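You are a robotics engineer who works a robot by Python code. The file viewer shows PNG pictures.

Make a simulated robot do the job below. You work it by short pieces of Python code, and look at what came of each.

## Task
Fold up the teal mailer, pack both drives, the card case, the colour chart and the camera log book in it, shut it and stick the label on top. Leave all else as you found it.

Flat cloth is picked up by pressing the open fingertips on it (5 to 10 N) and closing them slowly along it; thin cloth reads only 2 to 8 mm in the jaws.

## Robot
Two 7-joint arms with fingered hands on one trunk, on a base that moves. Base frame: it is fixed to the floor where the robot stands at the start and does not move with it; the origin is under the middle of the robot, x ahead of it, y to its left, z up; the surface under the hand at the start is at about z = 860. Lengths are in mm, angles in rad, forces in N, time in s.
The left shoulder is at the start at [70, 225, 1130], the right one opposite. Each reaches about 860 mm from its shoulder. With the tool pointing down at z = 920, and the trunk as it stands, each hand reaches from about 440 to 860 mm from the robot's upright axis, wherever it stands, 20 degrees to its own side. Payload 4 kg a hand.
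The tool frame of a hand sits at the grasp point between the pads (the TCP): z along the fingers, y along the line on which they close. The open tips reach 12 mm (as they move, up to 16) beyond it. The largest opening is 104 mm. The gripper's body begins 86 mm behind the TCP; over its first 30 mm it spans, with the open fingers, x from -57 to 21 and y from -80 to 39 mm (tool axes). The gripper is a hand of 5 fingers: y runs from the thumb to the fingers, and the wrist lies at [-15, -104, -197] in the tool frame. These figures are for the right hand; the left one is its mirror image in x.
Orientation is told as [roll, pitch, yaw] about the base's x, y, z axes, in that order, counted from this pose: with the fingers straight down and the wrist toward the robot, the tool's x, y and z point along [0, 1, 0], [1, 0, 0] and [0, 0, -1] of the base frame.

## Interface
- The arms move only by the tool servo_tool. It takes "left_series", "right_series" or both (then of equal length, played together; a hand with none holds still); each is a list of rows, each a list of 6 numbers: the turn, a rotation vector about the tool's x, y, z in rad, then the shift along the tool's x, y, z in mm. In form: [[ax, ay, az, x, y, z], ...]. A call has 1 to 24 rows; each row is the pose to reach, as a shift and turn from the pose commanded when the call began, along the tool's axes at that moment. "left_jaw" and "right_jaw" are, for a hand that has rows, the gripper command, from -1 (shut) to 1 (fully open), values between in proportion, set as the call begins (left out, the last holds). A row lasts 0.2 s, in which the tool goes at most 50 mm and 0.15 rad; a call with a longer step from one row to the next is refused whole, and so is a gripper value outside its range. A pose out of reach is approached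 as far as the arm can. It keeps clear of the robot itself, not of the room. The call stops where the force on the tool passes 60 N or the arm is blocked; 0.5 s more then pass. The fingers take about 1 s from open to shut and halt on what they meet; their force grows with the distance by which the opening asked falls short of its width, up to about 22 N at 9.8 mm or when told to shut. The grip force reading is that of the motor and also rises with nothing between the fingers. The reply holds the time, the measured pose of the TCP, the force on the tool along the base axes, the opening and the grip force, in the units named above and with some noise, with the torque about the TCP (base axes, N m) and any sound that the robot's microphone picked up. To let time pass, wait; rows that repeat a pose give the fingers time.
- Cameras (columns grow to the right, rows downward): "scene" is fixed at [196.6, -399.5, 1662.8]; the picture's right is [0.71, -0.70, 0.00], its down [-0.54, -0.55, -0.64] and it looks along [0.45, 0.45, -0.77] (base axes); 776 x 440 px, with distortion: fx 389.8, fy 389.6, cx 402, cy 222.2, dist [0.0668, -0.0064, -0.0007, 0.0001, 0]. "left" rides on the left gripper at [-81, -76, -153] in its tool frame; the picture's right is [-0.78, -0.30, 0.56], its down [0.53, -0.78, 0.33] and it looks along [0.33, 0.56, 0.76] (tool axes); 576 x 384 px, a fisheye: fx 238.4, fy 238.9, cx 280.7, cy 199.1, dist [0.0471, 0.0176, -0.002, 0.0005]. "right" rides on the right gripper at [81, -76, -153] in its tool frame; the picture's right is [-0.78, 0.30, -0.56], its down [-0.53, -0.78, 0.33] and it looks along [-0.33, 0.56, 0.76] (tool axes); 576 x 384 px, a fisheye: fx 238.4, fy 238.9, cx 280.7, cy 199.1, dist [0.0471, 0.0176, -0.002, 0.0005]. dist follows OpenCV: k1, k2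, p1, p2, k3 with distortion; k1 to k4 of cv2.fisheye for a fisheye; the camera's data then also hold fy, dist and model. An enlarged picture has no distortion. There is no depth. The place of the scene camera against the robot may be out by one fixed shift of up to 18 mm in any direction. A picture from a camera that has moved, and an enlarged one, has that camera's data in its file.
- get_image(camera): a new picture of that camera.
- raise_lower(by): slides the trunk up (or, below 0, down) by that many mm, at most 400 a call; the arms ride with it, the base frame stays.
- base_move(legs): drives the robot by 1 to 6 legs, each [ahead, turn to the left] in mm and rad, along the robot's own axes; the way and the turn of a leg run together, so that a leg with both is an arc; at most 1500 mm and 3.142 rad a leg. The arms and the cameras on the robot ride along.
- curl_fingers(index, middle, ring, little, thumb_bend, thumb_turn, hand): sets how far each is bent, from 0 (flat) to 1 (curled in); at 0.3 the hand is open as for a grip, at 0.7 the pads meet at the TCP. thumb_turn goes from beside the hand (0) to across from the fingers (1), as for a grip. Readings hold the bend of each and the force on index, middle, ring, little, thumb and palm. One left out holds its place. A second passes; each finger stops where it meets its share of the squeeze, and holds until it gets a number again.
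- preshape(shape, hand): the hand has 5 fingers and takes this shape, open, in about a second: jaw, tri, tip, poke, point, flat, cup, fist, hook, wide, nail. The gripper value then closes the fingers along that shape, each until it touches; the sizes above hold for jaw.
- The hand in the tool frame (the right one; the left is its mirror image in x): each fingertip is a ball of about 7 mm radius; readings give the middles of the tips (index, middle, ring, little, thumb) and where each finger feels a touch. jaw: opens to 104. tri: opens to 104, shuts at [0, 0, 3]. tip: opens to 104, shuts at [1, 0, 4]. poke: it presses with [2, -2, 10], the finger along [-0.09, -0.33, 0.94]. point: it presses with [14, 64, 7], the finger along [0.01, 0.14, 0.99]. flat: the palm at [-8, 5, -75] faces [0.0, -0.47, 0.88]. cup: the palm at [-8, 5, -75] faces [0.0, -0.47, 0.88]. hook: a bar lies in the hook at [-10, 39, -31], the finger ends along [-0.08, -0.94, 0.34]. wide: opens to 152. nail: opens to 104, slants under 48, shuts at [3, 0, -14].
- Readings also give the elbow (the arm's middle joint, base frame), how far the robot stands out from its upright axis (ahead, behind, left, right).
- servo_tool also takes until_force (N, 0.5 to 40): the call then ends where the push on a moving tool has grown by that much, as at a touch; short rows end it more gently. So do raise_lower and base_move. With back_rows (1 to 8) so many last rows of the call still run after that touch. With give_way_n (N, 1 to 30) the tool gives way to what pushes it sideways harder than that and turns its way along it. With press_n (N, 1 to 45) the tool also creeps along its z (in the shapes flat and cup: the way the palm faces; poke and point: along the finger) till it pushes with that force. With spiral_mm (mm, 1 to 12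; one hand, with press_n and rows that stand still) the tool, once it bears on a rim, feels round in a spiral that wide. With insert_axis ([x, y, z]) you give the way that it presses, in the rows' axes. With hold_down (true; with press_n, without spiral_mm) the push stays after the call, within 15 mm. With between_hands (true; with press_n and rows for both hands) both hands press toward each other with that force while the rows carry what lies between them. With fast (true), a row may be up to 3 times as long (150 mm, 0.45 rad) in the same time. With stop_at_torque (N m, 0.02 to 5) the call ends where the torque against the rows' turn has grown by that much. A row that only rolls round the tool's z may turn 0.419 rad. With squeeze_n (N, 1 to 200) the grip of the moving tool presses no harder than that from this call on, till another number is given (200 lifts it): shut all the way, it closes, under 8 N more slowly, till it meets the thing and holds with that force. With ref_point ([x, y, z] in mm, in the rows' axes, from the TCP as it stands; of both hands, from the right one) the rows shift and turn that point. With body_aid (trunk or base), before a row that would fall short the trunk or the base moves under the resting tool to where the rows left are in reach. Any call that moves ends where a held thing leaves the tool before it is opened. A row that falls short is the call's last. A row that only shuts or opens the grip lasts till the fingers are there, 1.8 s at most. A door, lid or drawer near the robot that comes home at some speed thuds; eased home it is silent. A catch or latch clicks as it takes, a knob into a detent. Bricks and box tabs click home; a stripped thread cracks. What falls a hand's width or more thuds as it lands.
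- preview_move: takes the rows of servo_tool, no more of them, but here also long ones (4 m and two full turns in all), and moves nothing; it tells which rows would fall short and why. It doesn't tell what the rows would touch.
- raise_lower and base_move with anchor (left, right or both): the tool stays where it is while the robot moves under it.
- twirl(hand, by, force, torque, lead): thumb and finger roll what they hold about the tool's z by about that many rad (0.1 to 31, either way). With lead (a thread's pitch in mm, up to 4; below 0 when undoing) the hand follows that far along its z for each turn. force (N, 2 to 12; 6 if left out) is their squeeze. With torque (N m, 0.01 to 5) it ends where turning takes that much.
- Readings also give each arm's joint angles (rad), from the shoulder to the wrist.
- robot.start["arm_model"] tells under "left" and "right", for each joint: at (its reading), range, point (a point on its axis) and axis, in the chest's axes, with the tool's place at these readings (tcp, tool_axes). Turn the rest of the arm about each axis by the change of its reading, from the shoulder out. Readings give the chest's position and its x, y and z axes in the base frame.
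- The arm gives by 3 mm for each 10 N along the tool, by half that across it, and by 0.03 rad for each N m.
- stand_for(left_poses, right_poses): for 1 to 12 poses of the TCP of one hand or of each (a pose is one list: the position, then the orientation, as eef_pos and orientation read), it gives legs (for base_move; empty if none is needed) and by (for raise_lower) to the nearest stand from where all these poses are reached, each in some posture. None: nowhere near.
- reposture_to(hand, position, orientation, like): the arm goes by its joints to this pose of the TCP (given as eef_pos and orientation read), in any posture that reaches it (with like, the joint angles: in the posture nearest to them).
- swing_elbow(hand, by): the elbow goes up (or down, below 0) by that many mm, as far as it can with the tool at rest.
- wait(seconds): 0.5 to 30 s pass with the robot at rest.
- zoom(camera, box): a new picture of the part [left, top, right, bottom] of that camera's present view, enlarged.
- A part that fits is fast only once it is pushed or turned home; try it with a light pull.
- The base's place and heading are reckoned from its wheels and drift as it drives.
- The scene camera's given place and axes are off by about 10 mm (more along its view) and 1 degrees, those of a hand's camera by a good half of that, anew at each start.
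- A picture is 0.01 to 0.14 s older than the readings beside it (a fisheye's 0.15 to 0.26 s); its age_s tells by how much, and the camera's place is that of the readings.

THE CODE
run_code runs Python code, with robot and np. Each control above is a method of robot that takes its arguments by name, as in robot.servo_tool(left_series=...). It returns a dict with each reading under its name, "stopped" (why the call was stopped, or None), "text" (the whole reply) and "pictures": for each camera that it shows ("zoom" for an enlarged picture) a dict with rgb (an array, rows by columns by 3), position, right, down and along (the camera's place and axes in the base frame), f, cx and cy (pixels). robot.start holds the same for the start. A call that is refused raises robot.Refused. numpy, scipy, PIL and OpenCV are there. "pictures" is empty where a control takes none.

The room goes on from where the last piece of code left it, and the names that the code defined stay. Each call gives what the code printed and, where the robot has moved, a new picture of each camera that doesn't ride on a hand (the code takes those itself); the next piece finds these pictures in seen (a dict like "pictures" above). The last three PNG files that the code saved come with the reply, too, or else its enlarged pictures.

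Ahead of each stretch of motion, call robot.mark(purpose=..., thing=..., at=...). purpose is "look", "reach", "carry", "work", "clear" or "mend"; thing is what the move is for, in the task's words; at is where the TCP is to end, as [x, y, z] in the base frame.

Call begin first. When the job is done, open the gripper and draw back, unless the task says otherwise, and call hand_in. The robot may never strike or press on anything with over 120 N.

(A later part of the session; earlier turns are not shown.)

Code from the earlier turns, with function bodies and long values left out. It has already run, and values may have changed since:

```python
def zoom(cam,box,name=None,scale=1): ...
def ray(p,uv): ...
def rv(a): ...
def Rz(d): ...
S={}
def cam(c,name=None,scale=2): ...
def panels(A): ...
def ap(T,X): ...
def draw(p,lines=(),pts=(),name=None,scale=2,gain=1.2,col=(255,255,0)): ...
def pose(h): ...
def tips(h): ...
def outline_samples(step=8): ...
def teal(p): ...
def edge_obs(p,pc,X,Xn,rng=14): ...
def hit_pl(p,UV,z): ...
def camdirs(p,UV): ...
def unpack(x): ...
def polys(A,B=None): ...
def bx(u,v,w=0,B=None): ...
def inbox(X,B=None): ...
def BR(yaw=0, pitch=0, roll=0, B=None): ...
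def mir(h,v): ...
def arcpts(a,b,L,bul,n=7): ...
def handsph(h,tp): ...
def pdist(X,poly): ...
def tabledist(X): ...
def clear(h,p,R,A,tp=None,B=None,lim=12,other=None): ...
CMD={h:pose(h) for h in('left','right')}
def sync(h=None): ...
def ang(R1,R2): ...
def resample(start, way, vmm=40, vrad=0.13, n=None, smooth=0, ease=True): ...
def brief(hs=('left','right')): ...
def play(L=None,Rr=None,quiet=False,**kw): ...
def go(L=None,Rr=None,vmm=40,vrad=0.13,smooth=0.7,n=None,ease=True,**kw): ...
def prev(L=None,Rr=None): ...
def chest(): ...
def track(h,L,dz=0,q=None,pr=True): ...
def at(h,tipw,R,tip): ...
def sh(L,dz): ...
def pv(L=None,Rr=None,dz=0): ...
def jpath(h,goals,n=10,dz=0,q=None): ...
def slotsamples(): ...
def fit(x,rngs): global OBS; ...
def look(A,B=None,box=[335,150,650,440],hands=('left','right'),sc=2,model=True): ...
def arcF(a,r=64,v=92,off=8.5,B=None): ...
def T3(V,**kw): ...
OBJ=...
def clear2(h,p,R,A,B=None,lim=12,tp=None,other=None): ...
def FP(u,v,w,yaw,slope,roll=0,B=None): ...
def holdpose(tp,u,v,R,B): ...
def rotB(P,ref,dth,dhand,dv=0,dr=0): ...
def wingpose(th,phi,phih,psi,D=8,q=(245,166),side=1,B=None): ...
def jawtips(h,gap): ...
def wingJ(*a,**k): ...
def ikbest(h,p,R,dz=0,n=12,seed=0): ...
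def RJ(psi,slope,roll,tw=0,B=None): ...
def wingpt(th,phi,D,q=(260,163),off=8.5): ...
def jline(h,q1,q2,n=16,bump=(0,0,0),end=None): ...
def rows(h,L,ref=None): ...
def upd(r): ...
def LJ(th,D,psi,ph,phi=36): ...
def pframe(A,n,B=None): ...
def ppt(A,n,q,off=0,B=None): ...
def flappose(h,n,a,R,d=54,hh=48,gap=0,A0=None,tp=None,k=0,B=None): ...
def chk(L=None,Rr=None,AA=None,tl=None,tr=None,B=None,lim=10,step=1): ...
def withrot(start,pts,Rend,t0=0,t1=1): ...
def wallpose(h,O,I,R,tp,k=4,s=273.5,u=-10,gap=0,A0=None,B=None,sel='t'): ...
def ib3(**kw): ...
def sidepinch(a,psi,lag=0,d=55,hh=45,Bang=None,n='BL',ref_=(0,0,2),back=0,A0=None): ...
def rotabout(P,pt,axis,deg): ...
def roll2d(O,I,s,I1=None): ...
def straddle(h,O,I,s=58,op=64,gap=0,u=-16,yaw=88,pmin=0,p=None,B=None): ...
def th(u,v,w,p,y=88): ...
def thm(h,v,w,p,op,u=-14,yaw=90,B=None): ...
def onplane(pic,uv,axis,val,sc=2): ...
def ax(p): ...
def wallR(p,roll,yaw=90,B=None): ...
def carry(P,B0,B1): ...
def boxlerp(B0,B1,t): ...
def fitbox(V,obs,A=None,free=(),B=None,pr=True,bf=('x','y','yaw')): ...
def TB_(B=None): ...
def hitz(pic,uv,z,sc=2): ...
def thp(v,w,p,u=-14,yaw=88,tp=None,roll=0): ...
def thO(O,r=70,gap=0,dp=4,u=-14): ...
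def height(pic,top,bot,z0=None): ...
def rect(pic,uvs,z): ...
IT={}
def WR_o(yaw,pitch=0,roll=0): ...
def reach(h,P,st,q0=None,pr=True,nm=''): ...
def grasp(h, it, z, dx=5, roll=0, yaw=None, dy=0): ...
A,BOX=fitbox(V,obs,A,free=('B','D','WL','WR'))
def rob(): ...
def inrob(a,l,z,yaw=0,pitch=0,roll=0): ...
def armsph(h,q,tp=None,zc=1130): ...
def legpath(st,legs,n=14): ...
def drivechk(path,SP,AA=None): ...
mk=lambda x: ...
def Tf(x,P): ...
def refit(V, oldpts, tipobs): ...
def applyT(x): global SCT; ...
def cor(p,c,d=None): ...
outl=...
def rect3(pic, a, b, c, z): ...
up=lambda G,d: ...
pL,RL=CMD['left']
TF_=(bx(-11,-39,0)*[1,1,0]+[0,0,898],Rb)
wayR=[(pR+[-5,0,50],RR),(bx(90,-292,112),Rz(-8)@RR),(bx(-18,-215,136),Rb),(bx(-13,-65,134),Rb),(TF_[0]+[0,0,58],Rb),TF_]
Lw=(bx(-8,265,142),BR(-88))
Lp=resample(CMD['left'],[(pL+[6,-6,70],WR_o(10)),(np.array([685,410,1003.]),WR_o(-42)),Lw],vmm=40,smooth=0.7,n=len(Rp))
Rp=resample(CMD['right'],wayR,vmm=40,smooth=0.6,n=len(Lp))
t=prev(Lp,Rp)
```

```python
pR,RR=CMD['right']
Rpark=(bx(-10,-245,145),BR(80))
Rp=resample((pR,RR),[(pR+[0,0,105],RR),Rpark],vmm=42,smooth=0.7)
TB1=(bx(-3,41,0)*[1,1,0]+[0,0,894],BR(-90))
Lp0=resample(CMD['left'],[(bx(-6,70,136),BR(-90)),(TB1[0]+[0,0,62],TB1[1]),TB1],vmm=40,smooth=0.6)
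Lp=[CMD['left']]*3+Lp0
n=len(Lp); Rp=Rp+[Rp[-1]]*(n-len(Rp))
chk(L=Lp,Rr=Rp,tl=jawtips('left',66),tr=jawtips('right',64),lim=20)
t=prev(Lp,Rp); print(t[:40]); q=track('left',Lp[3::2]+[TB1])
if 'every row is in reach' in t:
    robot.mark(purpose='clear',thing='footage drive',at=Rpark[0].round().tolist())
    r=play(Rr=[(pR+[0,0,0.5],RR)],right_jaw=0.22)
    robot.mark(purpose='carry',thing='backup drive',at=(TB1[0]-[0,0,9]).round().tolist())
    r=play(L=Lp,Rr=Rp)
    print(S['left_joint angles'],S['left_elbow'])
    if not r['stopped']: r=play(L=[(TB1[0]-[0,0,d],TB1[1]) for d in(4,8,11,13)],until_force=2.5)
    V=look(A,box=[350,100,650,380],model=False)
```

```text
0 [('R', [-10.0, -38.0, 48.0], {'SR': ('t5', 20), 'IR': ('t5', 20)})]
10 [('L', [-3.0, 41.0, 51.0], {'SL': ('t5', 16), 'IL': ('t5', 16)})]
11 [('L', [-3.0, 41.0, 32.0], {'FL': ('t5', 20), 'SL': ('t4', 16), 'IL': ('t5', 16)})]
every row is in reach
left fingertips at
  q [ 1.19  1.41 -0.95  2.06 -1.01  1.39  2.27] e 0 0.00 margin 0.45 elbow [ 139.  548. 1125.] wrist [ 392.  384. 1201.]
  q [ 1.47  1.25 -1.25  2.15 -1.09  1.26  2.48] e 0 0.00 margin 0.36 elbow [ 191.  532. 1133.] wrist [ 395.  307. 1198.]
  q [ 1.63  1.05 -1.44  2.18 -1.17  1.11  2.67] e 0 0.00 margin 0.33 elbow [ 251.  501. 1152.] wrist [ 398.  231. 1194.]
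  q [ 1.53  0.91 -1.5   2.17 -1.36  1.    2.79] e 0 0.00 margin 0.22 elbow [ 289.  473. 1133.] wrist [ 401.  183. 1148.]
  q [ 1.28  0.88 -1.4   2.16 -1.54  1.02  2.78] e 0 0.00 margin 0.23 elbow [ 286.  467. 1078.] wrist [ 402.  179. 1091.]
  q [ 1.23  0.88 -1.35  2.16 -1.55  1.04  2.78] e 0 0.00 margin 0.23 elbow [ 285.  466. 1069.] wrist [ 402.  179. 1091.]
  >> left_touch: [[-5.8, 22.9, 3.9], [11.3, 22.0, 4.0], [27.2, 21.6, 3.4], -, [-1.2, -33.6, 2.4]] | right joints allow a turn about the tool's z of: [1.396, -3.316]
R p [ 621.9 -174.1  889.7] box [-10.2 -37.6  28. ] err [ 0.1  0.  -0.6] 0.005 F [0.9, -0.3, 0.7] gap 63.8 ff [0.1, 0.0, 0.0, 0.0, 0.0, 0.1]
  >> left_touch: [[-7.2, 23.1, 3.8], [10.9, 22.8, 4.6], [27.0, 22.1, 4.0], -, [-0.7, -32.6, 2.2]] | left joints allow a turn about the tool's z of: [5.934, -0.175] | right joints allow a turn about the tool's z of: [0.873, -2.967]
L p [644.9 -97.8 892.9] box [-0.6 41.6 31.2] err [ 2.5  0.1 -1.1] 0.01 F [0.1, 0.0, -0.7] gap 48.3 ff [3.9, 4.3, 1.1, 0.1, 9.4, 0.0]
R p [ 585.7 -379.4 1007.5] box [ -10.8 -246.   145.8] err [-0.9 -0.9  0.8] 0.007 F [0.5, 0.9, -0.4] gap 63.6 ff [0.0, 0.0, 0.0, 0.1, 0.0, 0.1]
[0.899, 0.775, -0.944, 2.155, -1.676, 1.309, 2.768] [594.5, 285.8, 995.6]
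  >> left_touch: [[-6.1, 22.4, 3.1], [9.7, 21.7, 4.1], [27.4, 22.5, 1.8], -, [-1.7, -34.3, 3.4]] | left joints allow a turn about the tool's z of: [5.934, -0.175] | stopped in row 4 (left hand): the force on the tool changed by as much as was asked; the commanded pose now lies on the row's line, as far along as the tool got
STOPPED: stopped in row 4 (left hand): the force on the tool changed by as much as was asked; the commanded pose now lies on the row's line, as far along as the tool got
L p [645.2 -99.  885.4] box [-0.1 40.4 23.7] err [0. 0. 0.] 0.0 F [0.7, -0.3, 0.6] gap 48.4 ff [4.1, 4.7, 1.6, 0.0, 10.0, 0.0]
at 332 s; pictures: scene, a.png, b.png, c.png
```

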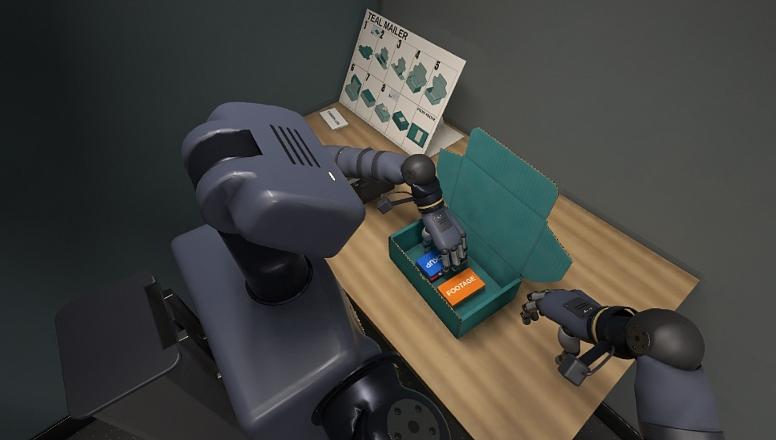

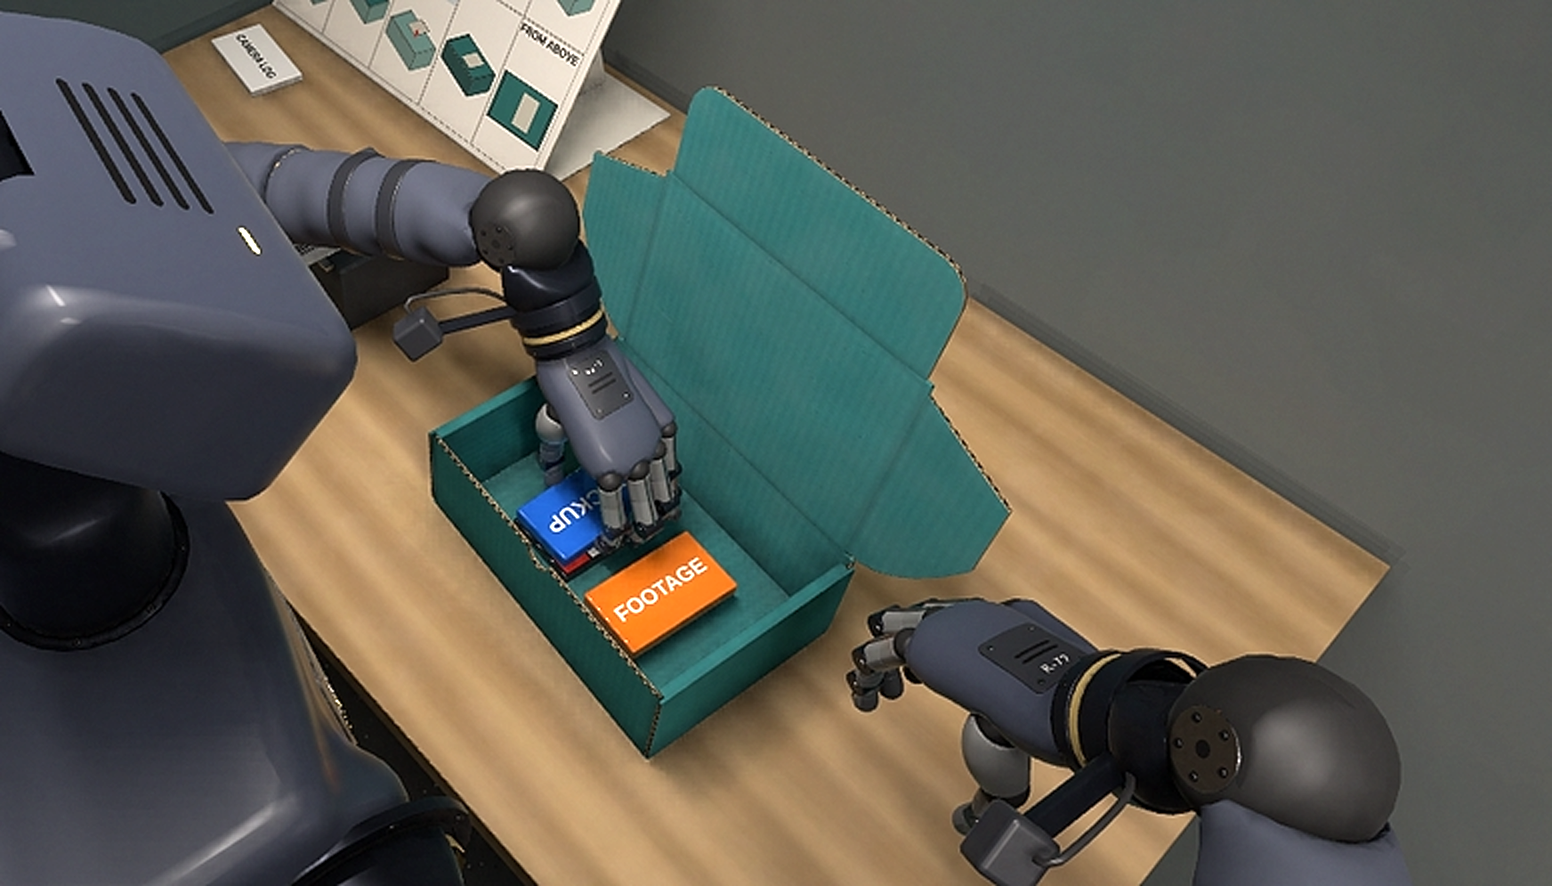

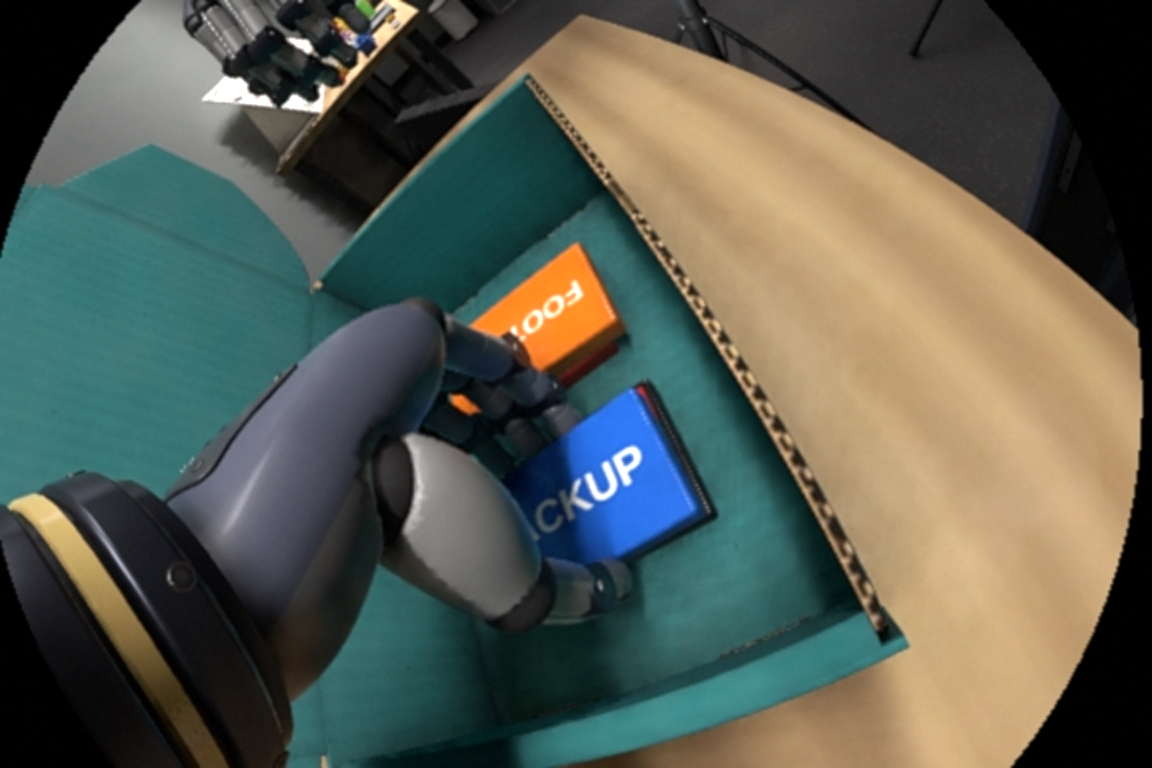

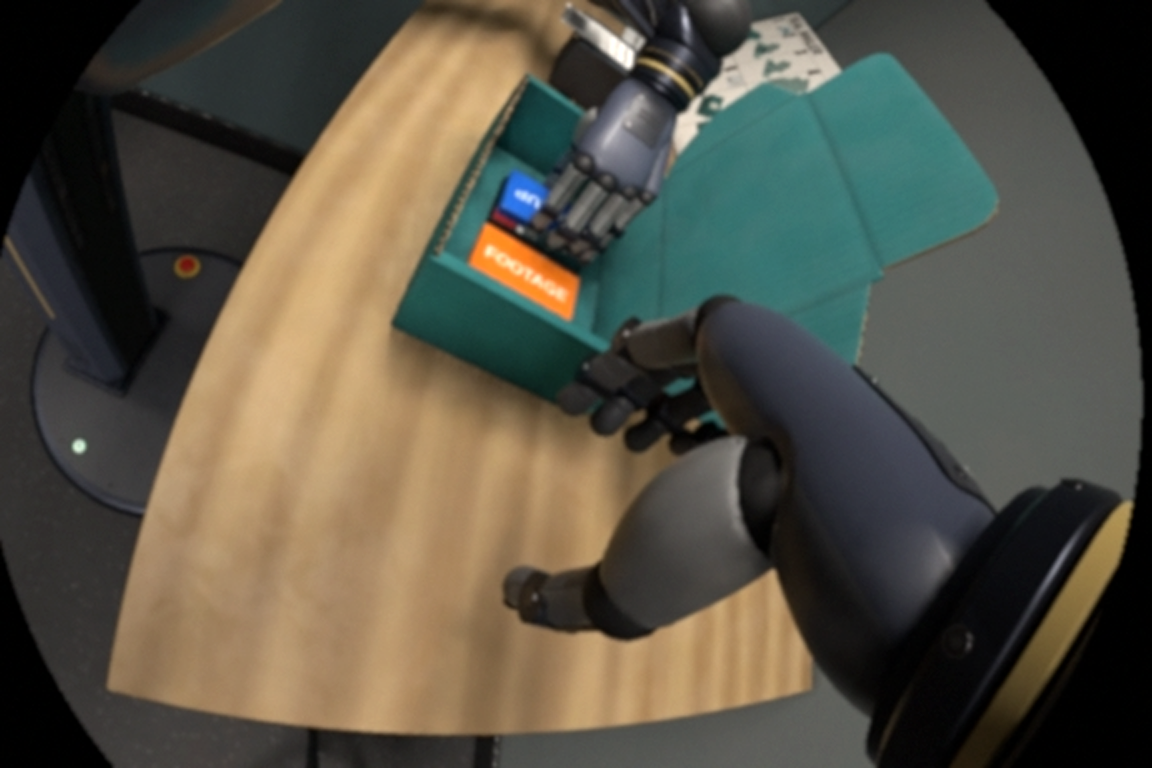

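```python
print(S['left_elbow'],S['left_joint angles'],S['chest position'],S['left_wrist_force'])
z=zoom('right',[255,0,345,60],'a.png',1)
z=zoom('scene',[385,165,445,225],'b.png',1)
z=zoom('scene',[335,150,405,215],'c.png',1)
```

```text
[592.0, 284.7, 988.6] [0.883, 0.775, -0.951, 2.15, -1.689, 1.297, 2.756] [247.5, -101.9, 1139.4] [0.7, -0.3, 0.6]
at 332 s; pictures: a.png, b.png, c.png
```

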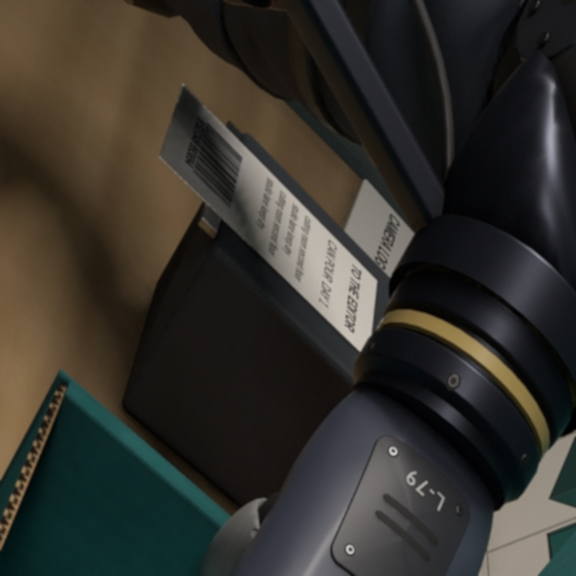

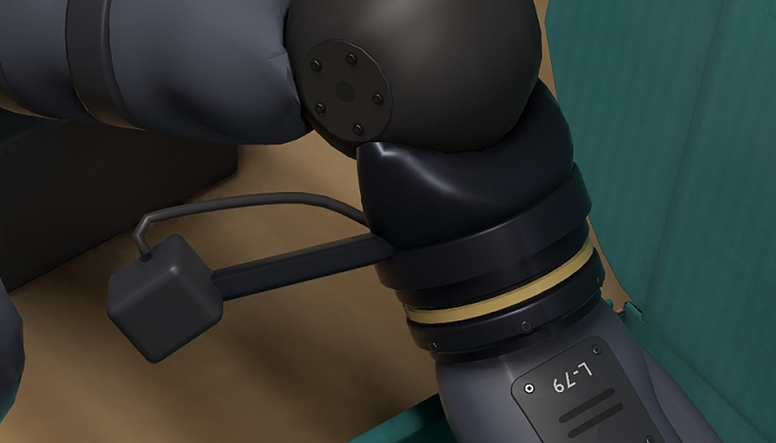

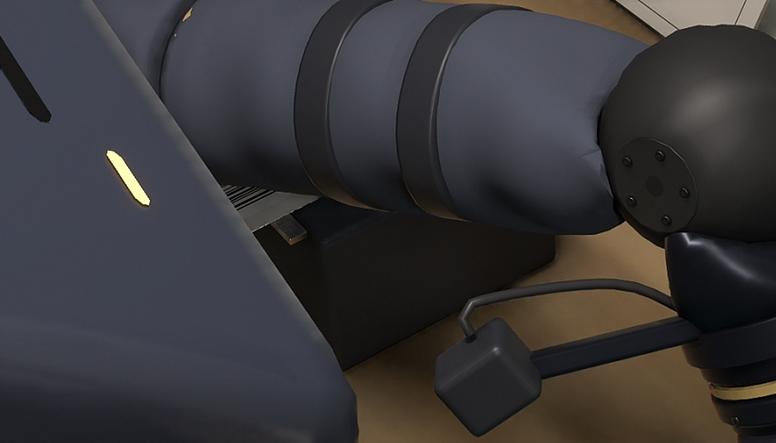

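```python
sc=V['scene']
b1=hitz(sc,(275,3),861); b2=hitz(sc,(532,194),861); print(b1,b2)
full=cor(cam('scene'),'scene')
# top corners: take the plane leaning back, found from right angles
def top(uv,b):
    d=ray(full,np.array(uv,float)); o=np.array(full['position']); e=(b1-b2)/np.linalg.norm(b1-b2); t=((b-o)@e)/(d@e); return o+d*t
t1=top((367,9),b1); t2=top((466,61),b2); print(t1,t2)
OBJ['card']=np.array([b1,b2,t2,t1])
GL=grasp('left',IT['log'],872,dx=6,dy=0)
pL,RL=CMD['left']
way=[(pL+[0,0,115],RL),(bx(-5,250,145),BR(-75)),(np.array([770,400,990.]),WR_o(-35)),(GL[0]+[-5,-3,50],GL[1])]
Lp=resample(CMD['left'],way,vmm=44,smooth=0.7); print(len(Lp))
chk(L=Lp+[GL],tl=jawtips('left',74),lim=25); pv(L=Lp+[GL]); q=track('left',Lp[::3]+[GL])
```

```text
[917.36 610.7  861.  ] [888.13 189.37 861.  ]
[1062.25  600.65 1121.32] [1035.99  179.11 1120.73]
19
0 [('L', [-0.0, 40.0, 46.0], {'FL': ('t6', 19), 'BL': ('t6', 20), 'OL': ('t5', 21), 'SL': ('t5', 15), 'IL': ('t5', 15)})]
1 [('L', [-0.0, 41.0, 89.0], {'SL': ('t7', 22), 'IL': ('t7', 22)})]
19 [('L', [81.0, 691.0, 10.0], {'table': ('mT', 0), 'card': ('rT', 21)})]
every row is in reach
  q [ 1.18  0.86 -1.24  2.16 -1.56  1.12  2.8 ] e 0 0.00 margin 0.21 elbow [ 285.  462. 1059.] wrist [ 403.  179. 1105.]
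  q [ 1.62  1.01 -1.43  2.18 -1.22  1.1   2.77] e 0 0.00 margin 0.23 elbow [ 261.  494. 1152.] wrist [ 397.  219. 1197.]
  q [ 1.43  1.39 -1.2   2.16 -1.11  1.23  2.55] e 0 0.00 margin 0.35 elbow [ 147.  546. 1136.] wrist [ 377.  348. 1203.]
  q [ 0.95  1.69 -0.81  1.99 -1.02  1.19  2.37] e 0 0.00 margin 0.52 elbow [  59.  554. 1164.] wrist [ 356.  471. 1199.]
  q [ 0.34  2.   -0.6   1.71 -0.62  0.9   2.09] e 0 0.00 margin 0.56 elbow [  43.  529. 1266.] wrist [ 340.  580. 1192.]
  q [-0.01  2.01 -0.55  1.34 -0.34  0.81  1.99] e 0 0.00 margin 0.56 elbow [  88.  528. 1270.] wrist [ 341.  675. 1167.]
  q [-0.62  1.92 -0.14  0.89 -0.18  0.83  1.99] e 0 0.00 margin 0.53 elbow [ 150.  536. 1217.] wrist [ 358.  745. 1119.]
  q [-0.94  1.94 -0.04  0.81  0.09  0.8   1.82] e 0 0.00 margin 0.22 elbow [ 177.  533. 1194.] wrist [ 363.  748. 1069.]
at 332 s; pictures: scene
```

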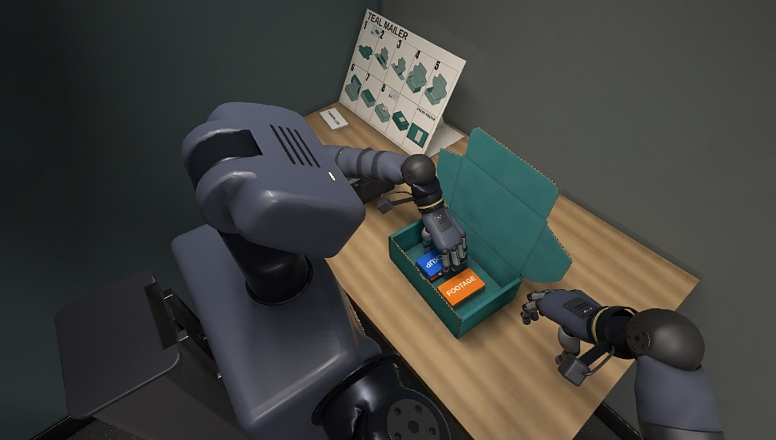

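```python
robot.mark(purpose='clear',thing='backup drive',at=(pL+[0,0,115]).round().tolist())
r=play(L=[(pL+[0,0,0.5],RL)],left_jaw=0.24)
robot.mark(purpose='reach',thing='camera log book',at=GL[0].round().tolist())
r=play(L=Lp[:4],quiet=True) if False else None
r=play(L=Lp)
print(S['left_joint angles'],S['left_elbow'])
V=look(A,box=[350,100,650,380],hands=('left',),model=False)
draw(V['left'],[outl(IT['log'],869.7)],list(tips('left')),'b.png',2)
```

```text
>> left joints allow a turn about the tool's z of: [5.934, -0.175]
L p [643.8 -96.5 885.3] box [-1.9 42.6 23.6] err [-1.4  2.5 -0.6] 0.003 F [0.1, 0.7, -0.5] gap 67.6 ff [0.0, 0.0, 0.0, 0.0, 0.2, 0.0]
  >> left joints allow a turn about the tool's z of: [0.349, -0.349]
L p [833.5 524.8 923.6] box [ 78.8 687.2  61.9] err [ 2.3 -0.7  1.6] 0.012 F [0.1, 0.9, 0.0] gap 67.5 ff [0.0, 0.0, 0.0, 0.1, 0.0, 0.0]
[0.703, 1.428, -0.543, 0.873, -1.321, 1.143, 2.354] [465.6, 416.2, 1107.3]
at 338 s; pictures: scene, a.png, b.png
```

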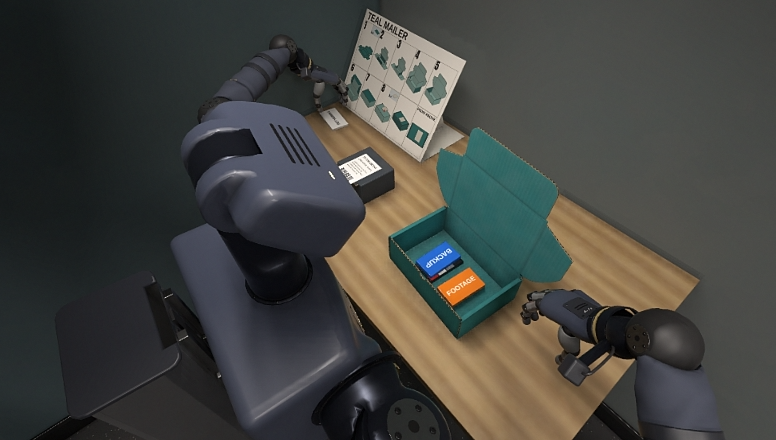

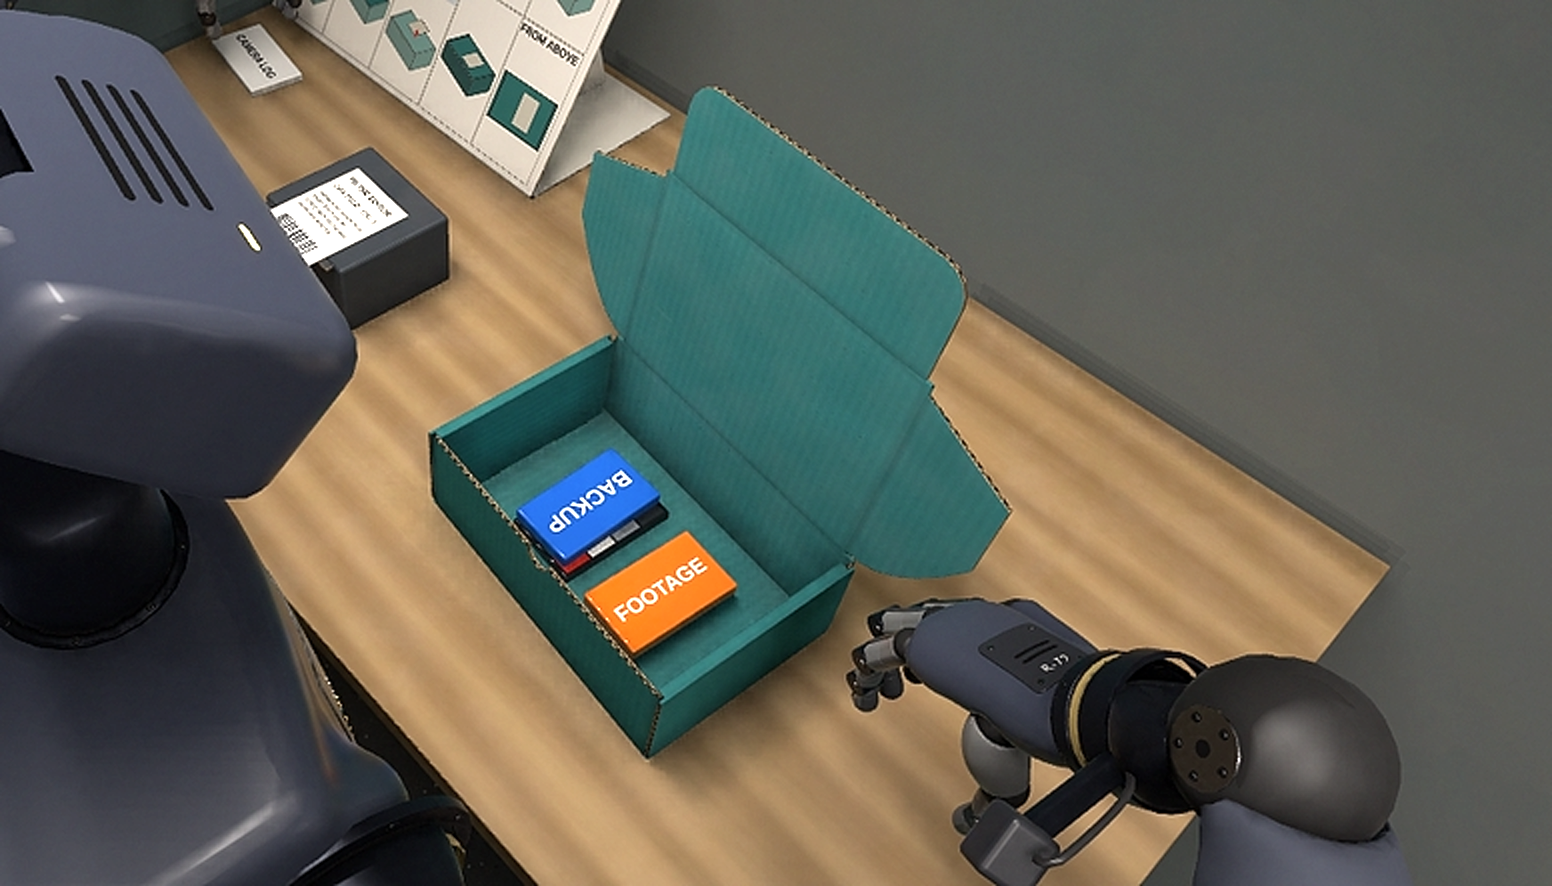

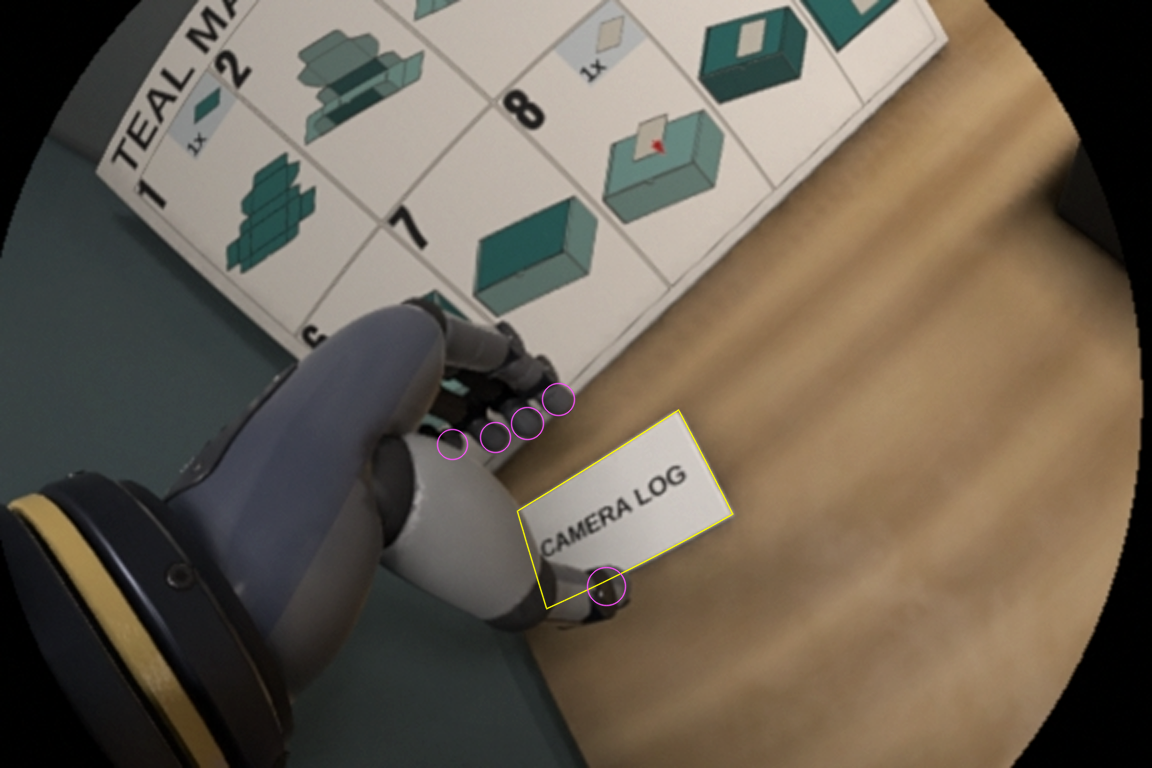

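```python
GL=grasp('left',IT['log'],871,dx=6,dy=0); GL=(GL[0]+[-1,0,0],GL[1])
r=play(L=[up(GL,30),up(GL,9)],left_jaw=0.42,quiet=True)
r=play(L=[up(GL,4),up(GL,0),up(GL,-3)],until_force=3)
print(tips('left').round(1))
r=play(L=[CMD['left']],left_jaw=-1,squeeze_n=9)
print(tips('left').round(1))
```

```text
>> left joints allow a turn about the tool's z of: [0.349, -0.349]
  >> left_touch: [-, [8.5, 44.0, 11.9], -, -, -] | left joints allow a turn about the tool's z of: [0.175, -0.349] | stopped in row 3 (left hand): the force on the tool changed by as much as was asked; the commanded pose now lies on the row's line, as far along as the tool got
STOPPED: stopped in row 3 (left hand): the force on the tool changed by as much as was asked; the commanded pose now lies on the row's line, as far along as the tool got
L p [837.4 528.9 872.3] box [ 81.9 691.9  10.6] err [0. 0. 0.] 0.0 F [-0.2, -0.9, 2.1] gap 73.1 ff [0.0, 1.6, 0.0, 0.0, 0.0, 0.1]
[[877.3 511.5 868.2]
 [882.7 528.5 868.2]
 [887.1 543.7 871.9]
 [888.7 558.8 884.5]
 [793.8 541.1 869.3]]
  >> left_mean force: [0.33, -0.45, 1.92] | left_touch: [-, [9.2, 28.8, 8.8], -, -, [0.5, -33.2, 3.5]] | right_mean force: [0.09, -0.11, 0.09] | left joints allow a turn about the tool's z of: [0.175, -0.349]
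L p [837.8 528.7 872.4] box [ 82.4 691.8  10.7] err [ 0.4 -0.2  0.1] 0.0 F [1.8, 0.4, 1.2] gap 56.4 ff [0.1, 2.9, 0.1, 0.1, 0.7, 0.1]
[[868.  513.7 868.4]
 [871.  531.4 868.4]
 [875.  546.7 872.2]
 [890.8 558.7 884.9]
 [799.3 538.8 869.4]]
at 342 s; pictures: scene
```

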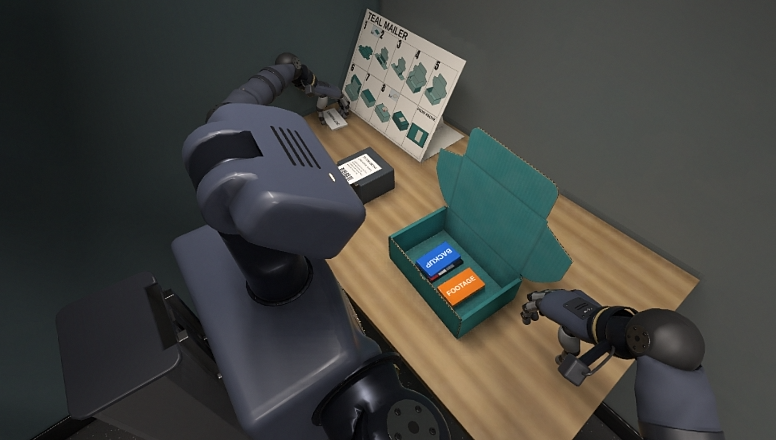

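```python
def At(th,T=None,W=None,A0=None):
    a=dict(A0 or A); a['D']=180-a['B']-th
    if T is not None: a['T']=T
    if W is not None: a['WL']=a['WR']=W
    return a
def lidf(th):
    H,M=ppt(At(th),'D',(168,0)); return H,M[:,0],M[:,1],M[:,2]   # hinge, e_s, v, inner normal
def lp(th,s,v,dep):
    H,es,v_,n=lidf(th); return H+es*s+v_*v+n*dep
def sideR(h,th,phi,psi=0,roll=0):
    H,es,v_,n=lidf(th); inw=v_*(1 if h=='right' else -1); f,p=np.radians(phi),np.radians(psi)
    i2=inw*np.cos(p)-es*np.sin(p)
    z=i2*np.cos(f)-n*np.sin(f); y=-n*np.cos(f)-i2*np.sin(f); R=np.array([np.cross(y,z),y,z]).T
    return R@rv(np.array([0,0,np.radians(roll)*(1 if h=='right' else -1)]))
def put(h,X,R,i,gap): return (X-R@np.array(jawtips(h,gap)[i]),R)
sg=lambda h:1 if h=='left' else -1
print([inbox(lidf(97)[0]).round(1)],[Rz(-BOX['yaw'])@a for a in lidf(97)[1:]])
o,hd=rob()
for back in(120,):
  s2=(o[0]-back*np.cos(np.radians(hd)),o[1]-back*np.sin(np.radians(hd)),hd,8); print(s2)
  for h in('left','right'):
    q=np.array([1.4,0.6,-1.3,1.6,-1.3,1.2,2.2]) if h=='left' else np.array(S['right_joint angles'])
    for nm,P in(('log',(bx(0,41,35),BR(-90*sg(h)))),
        ('tuck0',put(h,lp(97,222,-40*sg(h),-9),BR(-30*sg(h),0),1,104)),('tuck1',put(h,lp(97,160,-40*sg(h),60),BR(-30*sg(h),0),1,104)),
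        ('support',put(h,lp(97,140,60*sg(h),9),sideR(h,97,20,10),0,104)),
        ('wing0',put(h,lp(97,108,165*sg(h),-30),sideR(h,97,30,15),4,44)),('wing1',put(h,lp(92,108,105*sg(h),45),sideR(h,92,-15,15),4,44)),
        ('lid55',put(h,lp(55,104,82*sg(h),-9),sideR(h,55,-35,25),0,44)),('lid25',put(h,lp(25,100,82*sg(h),-9),sideR(h,25,-55,30),0,44)),
        ('last',(bx(105,80,65),BR(-70)) if h=='left' else (bx(-60,30,135),BR(10,-35)))):
        q,_,_=reach(h,P,s2,q0=q,nm=nm)
```

```text
[array([85.1,  0. , 83.4])] [array([ 0.12, -0.  ,  0.99]), array([-0.,  1.,  0.]), array([-0.99,  0.  ,  0.12])]
(np.float64(126.98196005681046), np.float64(-83.28037182713021), np.float64(-10.427831871380983), 8)
log l q [ 1.44  0.71 -1.53  1.66 -1.26  1.03  2.41] e 0 0.00 m 0.59 elbow [ 530.  274. 1105.] wrist [ 678.    2. 1094.]
tuck0 l q [ 2.74  0.01 -2.53  1.5  -0.14  0.64  2.96] e 78 0.24 m 0.04 elbow [ 377.   91. 1435.] wrist [ 589. -128. 1378.]
tuck1 l q [ 2.91 -0.03 -2.53  1.89  0.01  0.39  2.96] e 88 0.23 m 0.04 elbow [ 321.   89. 1456.] wrist [ 507. -120. 1319.]
support l q [ 0.56  0.65 -0.41  2.24  0.64 -0.96  1.85] e 0 0.00 m 0.27 elbow [427. 287. 922.] wrist [ 547.   74. 1114.]
wing0 l q [ 0.57  0.67 -0.23  1.82  0.85 -0.8   1.39] e 0 0.00 m 0.70 elbow [427. 295. 928.] wrist [ 658.  162. 1089.]
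wing1 l q [ 0.74  0.62 -0.3   1.56  1.75 -1.17  0.68] e 0 0.00 m 0.83 elbow [464. 273. 950.] wrist [ 717.  166. 1096.]
lid55 l q [ 0.69  0.72 -0.32  1.72  1.81 -1.21  0.13] e 0 0.00 m 0.79 elbow [447. 303. 955.] wrist [ 682.  168. 1107.]
lid25 l q [ 0.69  0.88 -0.47  1.91  1.72 -1.12 -0.15] e 0 0.00 m 0.61 elbow [431. 343. 983.] wrist [ 638.  152. 1115.]
last l q [ 1.21  0.56 -1.    1.35  1.53 -1.3  -0.57] e 0 0.00 m 0.71 elbow [ 534.  236. 1047.] wrist [ 752.   27. 1124.]
log r q [ 1.22  0.25 -1.2   1.47  1.49 -1.22 -0.49] e 0 0.00 m 0.65 elbow [ 445. -436. 1033.] wrist [ 642. -204. 1094.]
tuck0 r q [ 1.88  0.19 -1.29  1.33  1.41 -1.44  0.64] e 0 0.00 m 0.56 elbow [ 452. -417. 1243.] wrist [ 612. -180. 1366.]
tuck1 r q [ 1.87  0.31 -1.38  1.73  1.39 -1.41  0.94] e 0 0.00 m 0.60 elbow [ 440. -452. 1236.] wrist [ 538. -167. 1312.]
support r q [ 0.59  0.34 -0.48  2.2   0.43 -1.12  1.78] e 0 0.00 m 0.31 elbow [ 324. -451.  887.] wrist [ 480. -308. 1114.]
wing0 r q [ 0.61  0.47 -0.29  1.85  0.62 -0.89  1.47] e 0 0.00 m 0.67 elbow [ 312. -494.  907.] wrist [ 555. -429. 1089.]
wing1 r q [ 0.8   0.53 -0.45  1.59  1.66 -1.05  0.78] e 0 0.00 m 0.92 elbow [ 342. -515.  950.] wrist [ 609. -452. 1096.]
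lid55 r q [ 0.78  0.63 -0.5   1.75  1.7  -1.1   0.25] e 0 0.00 m 0.76 elbow [ 321. -538.  956.] wrist [ 576. -442. 1107.]
lid25 r q [ 0.84  0.77 -0.68  1.93  1.58 -1.03  0.01] e 0 0.00 m 0.58 elbow [ 305. -570.  986.] wrist [ 540. -413. 1115.]
last r q [ 0.47 -0.11 -0.98  2.26 -0.55 -1.67  0.58] e 0 0.00 m 0.25 elbow [ 321. -294.  853.] wrist [ 386. -115. 1098.]
at 342 s; pictures: none, as the robot has not moved
```

```python
for back,dz in((140,78),):
  s2=(o[0]-back*np.cos(np.radians(hd)),o[1]-back*np.sin(np.radians(hd)),hd,dz); print(s2)
  for h in('left','right'):
    for nm,P,q in(('log',(bx(0,41,35),BR(-90*sg(h))),[1.4,0.6,-1.3,1.6,-1.3,1.2,2.2] if h=='left' else [1.2,0.3,-1.2,1.5,1.5,-1.2,-0.5]),
        ('tuck0',put(h,lp(97,222,-50*sg(h),-9),BR(-30*sg(h),0),1,104),[1.8,0.2,-1.3,1.3,1.4,-1.4,0.6]),
        ('support',put(h,lp(97,140,60*sg(h),9),sideR(h,97,20,10),0,104),[0.8,0.7,-0.7,2.0,0.6,-0.9,1.85]),
        ('wing0',put(h,lp(97,108,165*sg(h),-30),sideR(h,97,30,15),4,44),[0.8,0.7,-0.5,1.7,0.9,-0.8,1.4]),('wing1',put(h,lp(92,108,105*sg(h),45),sideR(h,92,-15,15),4,44),[0.9,0.6,-0.5,1.5,1.7,-1.1,0.7]),
        ('lid25',put(h,lp(25,100,82*sg(h),-9),sideR(h,25,-55,30),0,44),[0.9,0.7,-0.7,1.8,1.6,-1.1,0]),
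        ('last',(bx(105,80,65),BR(-70)) if h=='left' else (bx(-60,30,135),BR(25,-30)),[1.1,0.4,-1.1,1.8,0.8,-1,0.8])):
        reach(h,P,s2,q0=np.array(q),nm=nm)
```

```text
(np.float64(107.31228673294555), np.float64(-79.66043379831858), np.float64(-10.427831871380983), 78)
log l q [ 1.28  0.65 -1.49  1.52 -1.32  0.99  2.29] e 0 0.00 m 0.71 elbow [ 510.  260. 1131.] wrist [ 678.    2. 1094.]
tuck0 l q [ 1.72  0.39 -1.3   1.5   1.32 -1.38  0.61] e 0 0.00 m 0.63 elbow [ 539.  178. 1261.] wrist [ 626. -101. 1366.]
support l q [ 0.35  0.47 -0.3   2.12  0.63 -0.86  1.55] e 0 0.00 m 0.39 elbow [361. 248. 936.] wrist [ 547.   74. 1114.]
wing0 l q [ 0.5   0.62 -0.27  1.68  0.87 -0.63  1.26] e 0 0.00 m 0.84 elbow [395. 288. 980.] wrist [ 658.  162. 1089.]
wing1 l q [ 0.67  0.53 -0.27  1.41  1.73 -1.18  0.49] e 0 0.00 m 0.83 elbow [436. 254. 995.] wrist [ 717.  166. 1096.]
lid25 l q [ 0.59  0.81 -0.48  1.79  1.68 -1.07 -0.32] e 0 0.00 m 0.73 elbow [ 402.  331. 1023.] wrist [ 638.  152. 1115.]
last l q [ 1.11  0.49 -0.98  1.2   1.46 -1.23 -0.71] e 0 0.00 m 0.78 elbow [ 510.  218. 1084.] wrist [ 752.   27. 1124.]
log r q [ 1.09  0.2  -1.18  1.31  1.41 -1.17 -0.65] e 0 0.00 m 0.60 elbow [ 415. -414. 1063.] wrist [ 642. -204. 1094.]
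tuck0 r q [ 1.74  0.18 -1.32  1.35  1.29 -1.36  0.65] e 0 0.00 m 0.58 elbow [ 445. -412. 1269.] wrist [ 614. -170. 1366.]
support r q [ 0.42  0.3  -0.45  2.09  0.41 -0.91  1.63] e 0 0.00 m 0.43 elbow [ 264. -427.  926.] wrist [ 480. -308. 1114.]
wing0 r q [ 0.53  0.45 -0.33  1.71  0.63 -0.7   1.37] e 0 0.00 m 0.81 elbow [ 277. -478.  959.] wrist [ 555. -429. 1089.]
wing1 r q [ 0.72  0.45 -0.42  1.45  1.65 -1.05  0.57] e 0 0.00 m 0.85 elbow [ 318. -486.  993.] wrist [ 609. -452. 1096.]
lid25 r q [ 0.71  0.7  -0.67  1.81  1.55 -0.98 -0.17] e 0 0.00 m 0.70 elbow [ 276. -547. 1021.] wrist [ 540. -413. 1115.]
last r q [ 0.67  0.27 -1.09  2.21 -0.09 -1.4   0.84] e 0 0.00 m 0.30 elbow [ 326. -420.  960.] wrist [ 406. -163. 1115.]
at 342 s; pictures: none, as the robot has not moved
```

```python
robot.mark(purpose='carry',thing='camera log book',at=(bx(0,41,35)).round().tolist())
r=upd(robot.raise_lower(by=70)); print(r['stopped'],r.get('left_touch')); sync(); brief()
if not r['stopped'] and S['left_finger_gap']>45 and S['left_finger forces'][4]>5:
    r=upd(robot.base_move(legs=[[-140,0]])); print(r['stopped'],S['robot x, y, heading'],S['chest position']); sync(); brief()
V=look(A,box=[350,100,650,380],model=True)
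```

```text
None [[-6.4, 25.6, 3.6], [11.3, 26.1, 3.9], [27.2, 24.4, 3.9], None, [-0.2, -32.7, 3.1]]
L p [838.7 527.3 939.9] box [ 83.5 690.6  78.2] err [0. 0. 0.] 0.0 F [-0.3, -0.2, -0.8] gap 52.5 ff [4.5, 3.5, 0.8, 0.0, 8.9, 0.0]
R p [ 585.8 -380.1 1077.3] box [ -10.6 -246.7  215.6] err [0. 0. 0.] 0.0 F [0.7, 0.2, 0.3] gap 63.6 ff [0.0, 0.0, 0.0, 0.0, 0.0, 0.1]
None [109.6, -79.3, -0.178] [109.4, -76.9, 1204.8]
L p [701.1 552.3 941.7] box [-56.4 691.7  80. ] err [0. 0. 0.] 0.0 F [-0.6, -0.1, 0.2] gap 52.5 ff [4.5, 3.5, 0.8, 0.0, 8.9, 0.0]
R p [ 447.6 -353.3 1078.5] box [-151.3 -243.9  216.8] err [0. 0. 0.] 0.0 F [0.0, 0.1, 0.0] gap 63.6 ff [0.0, 0.1, 0.0, 0.0, 0.0, 0.0]
at 345 s; pictures: scene, a.png, b.png, c.png
```

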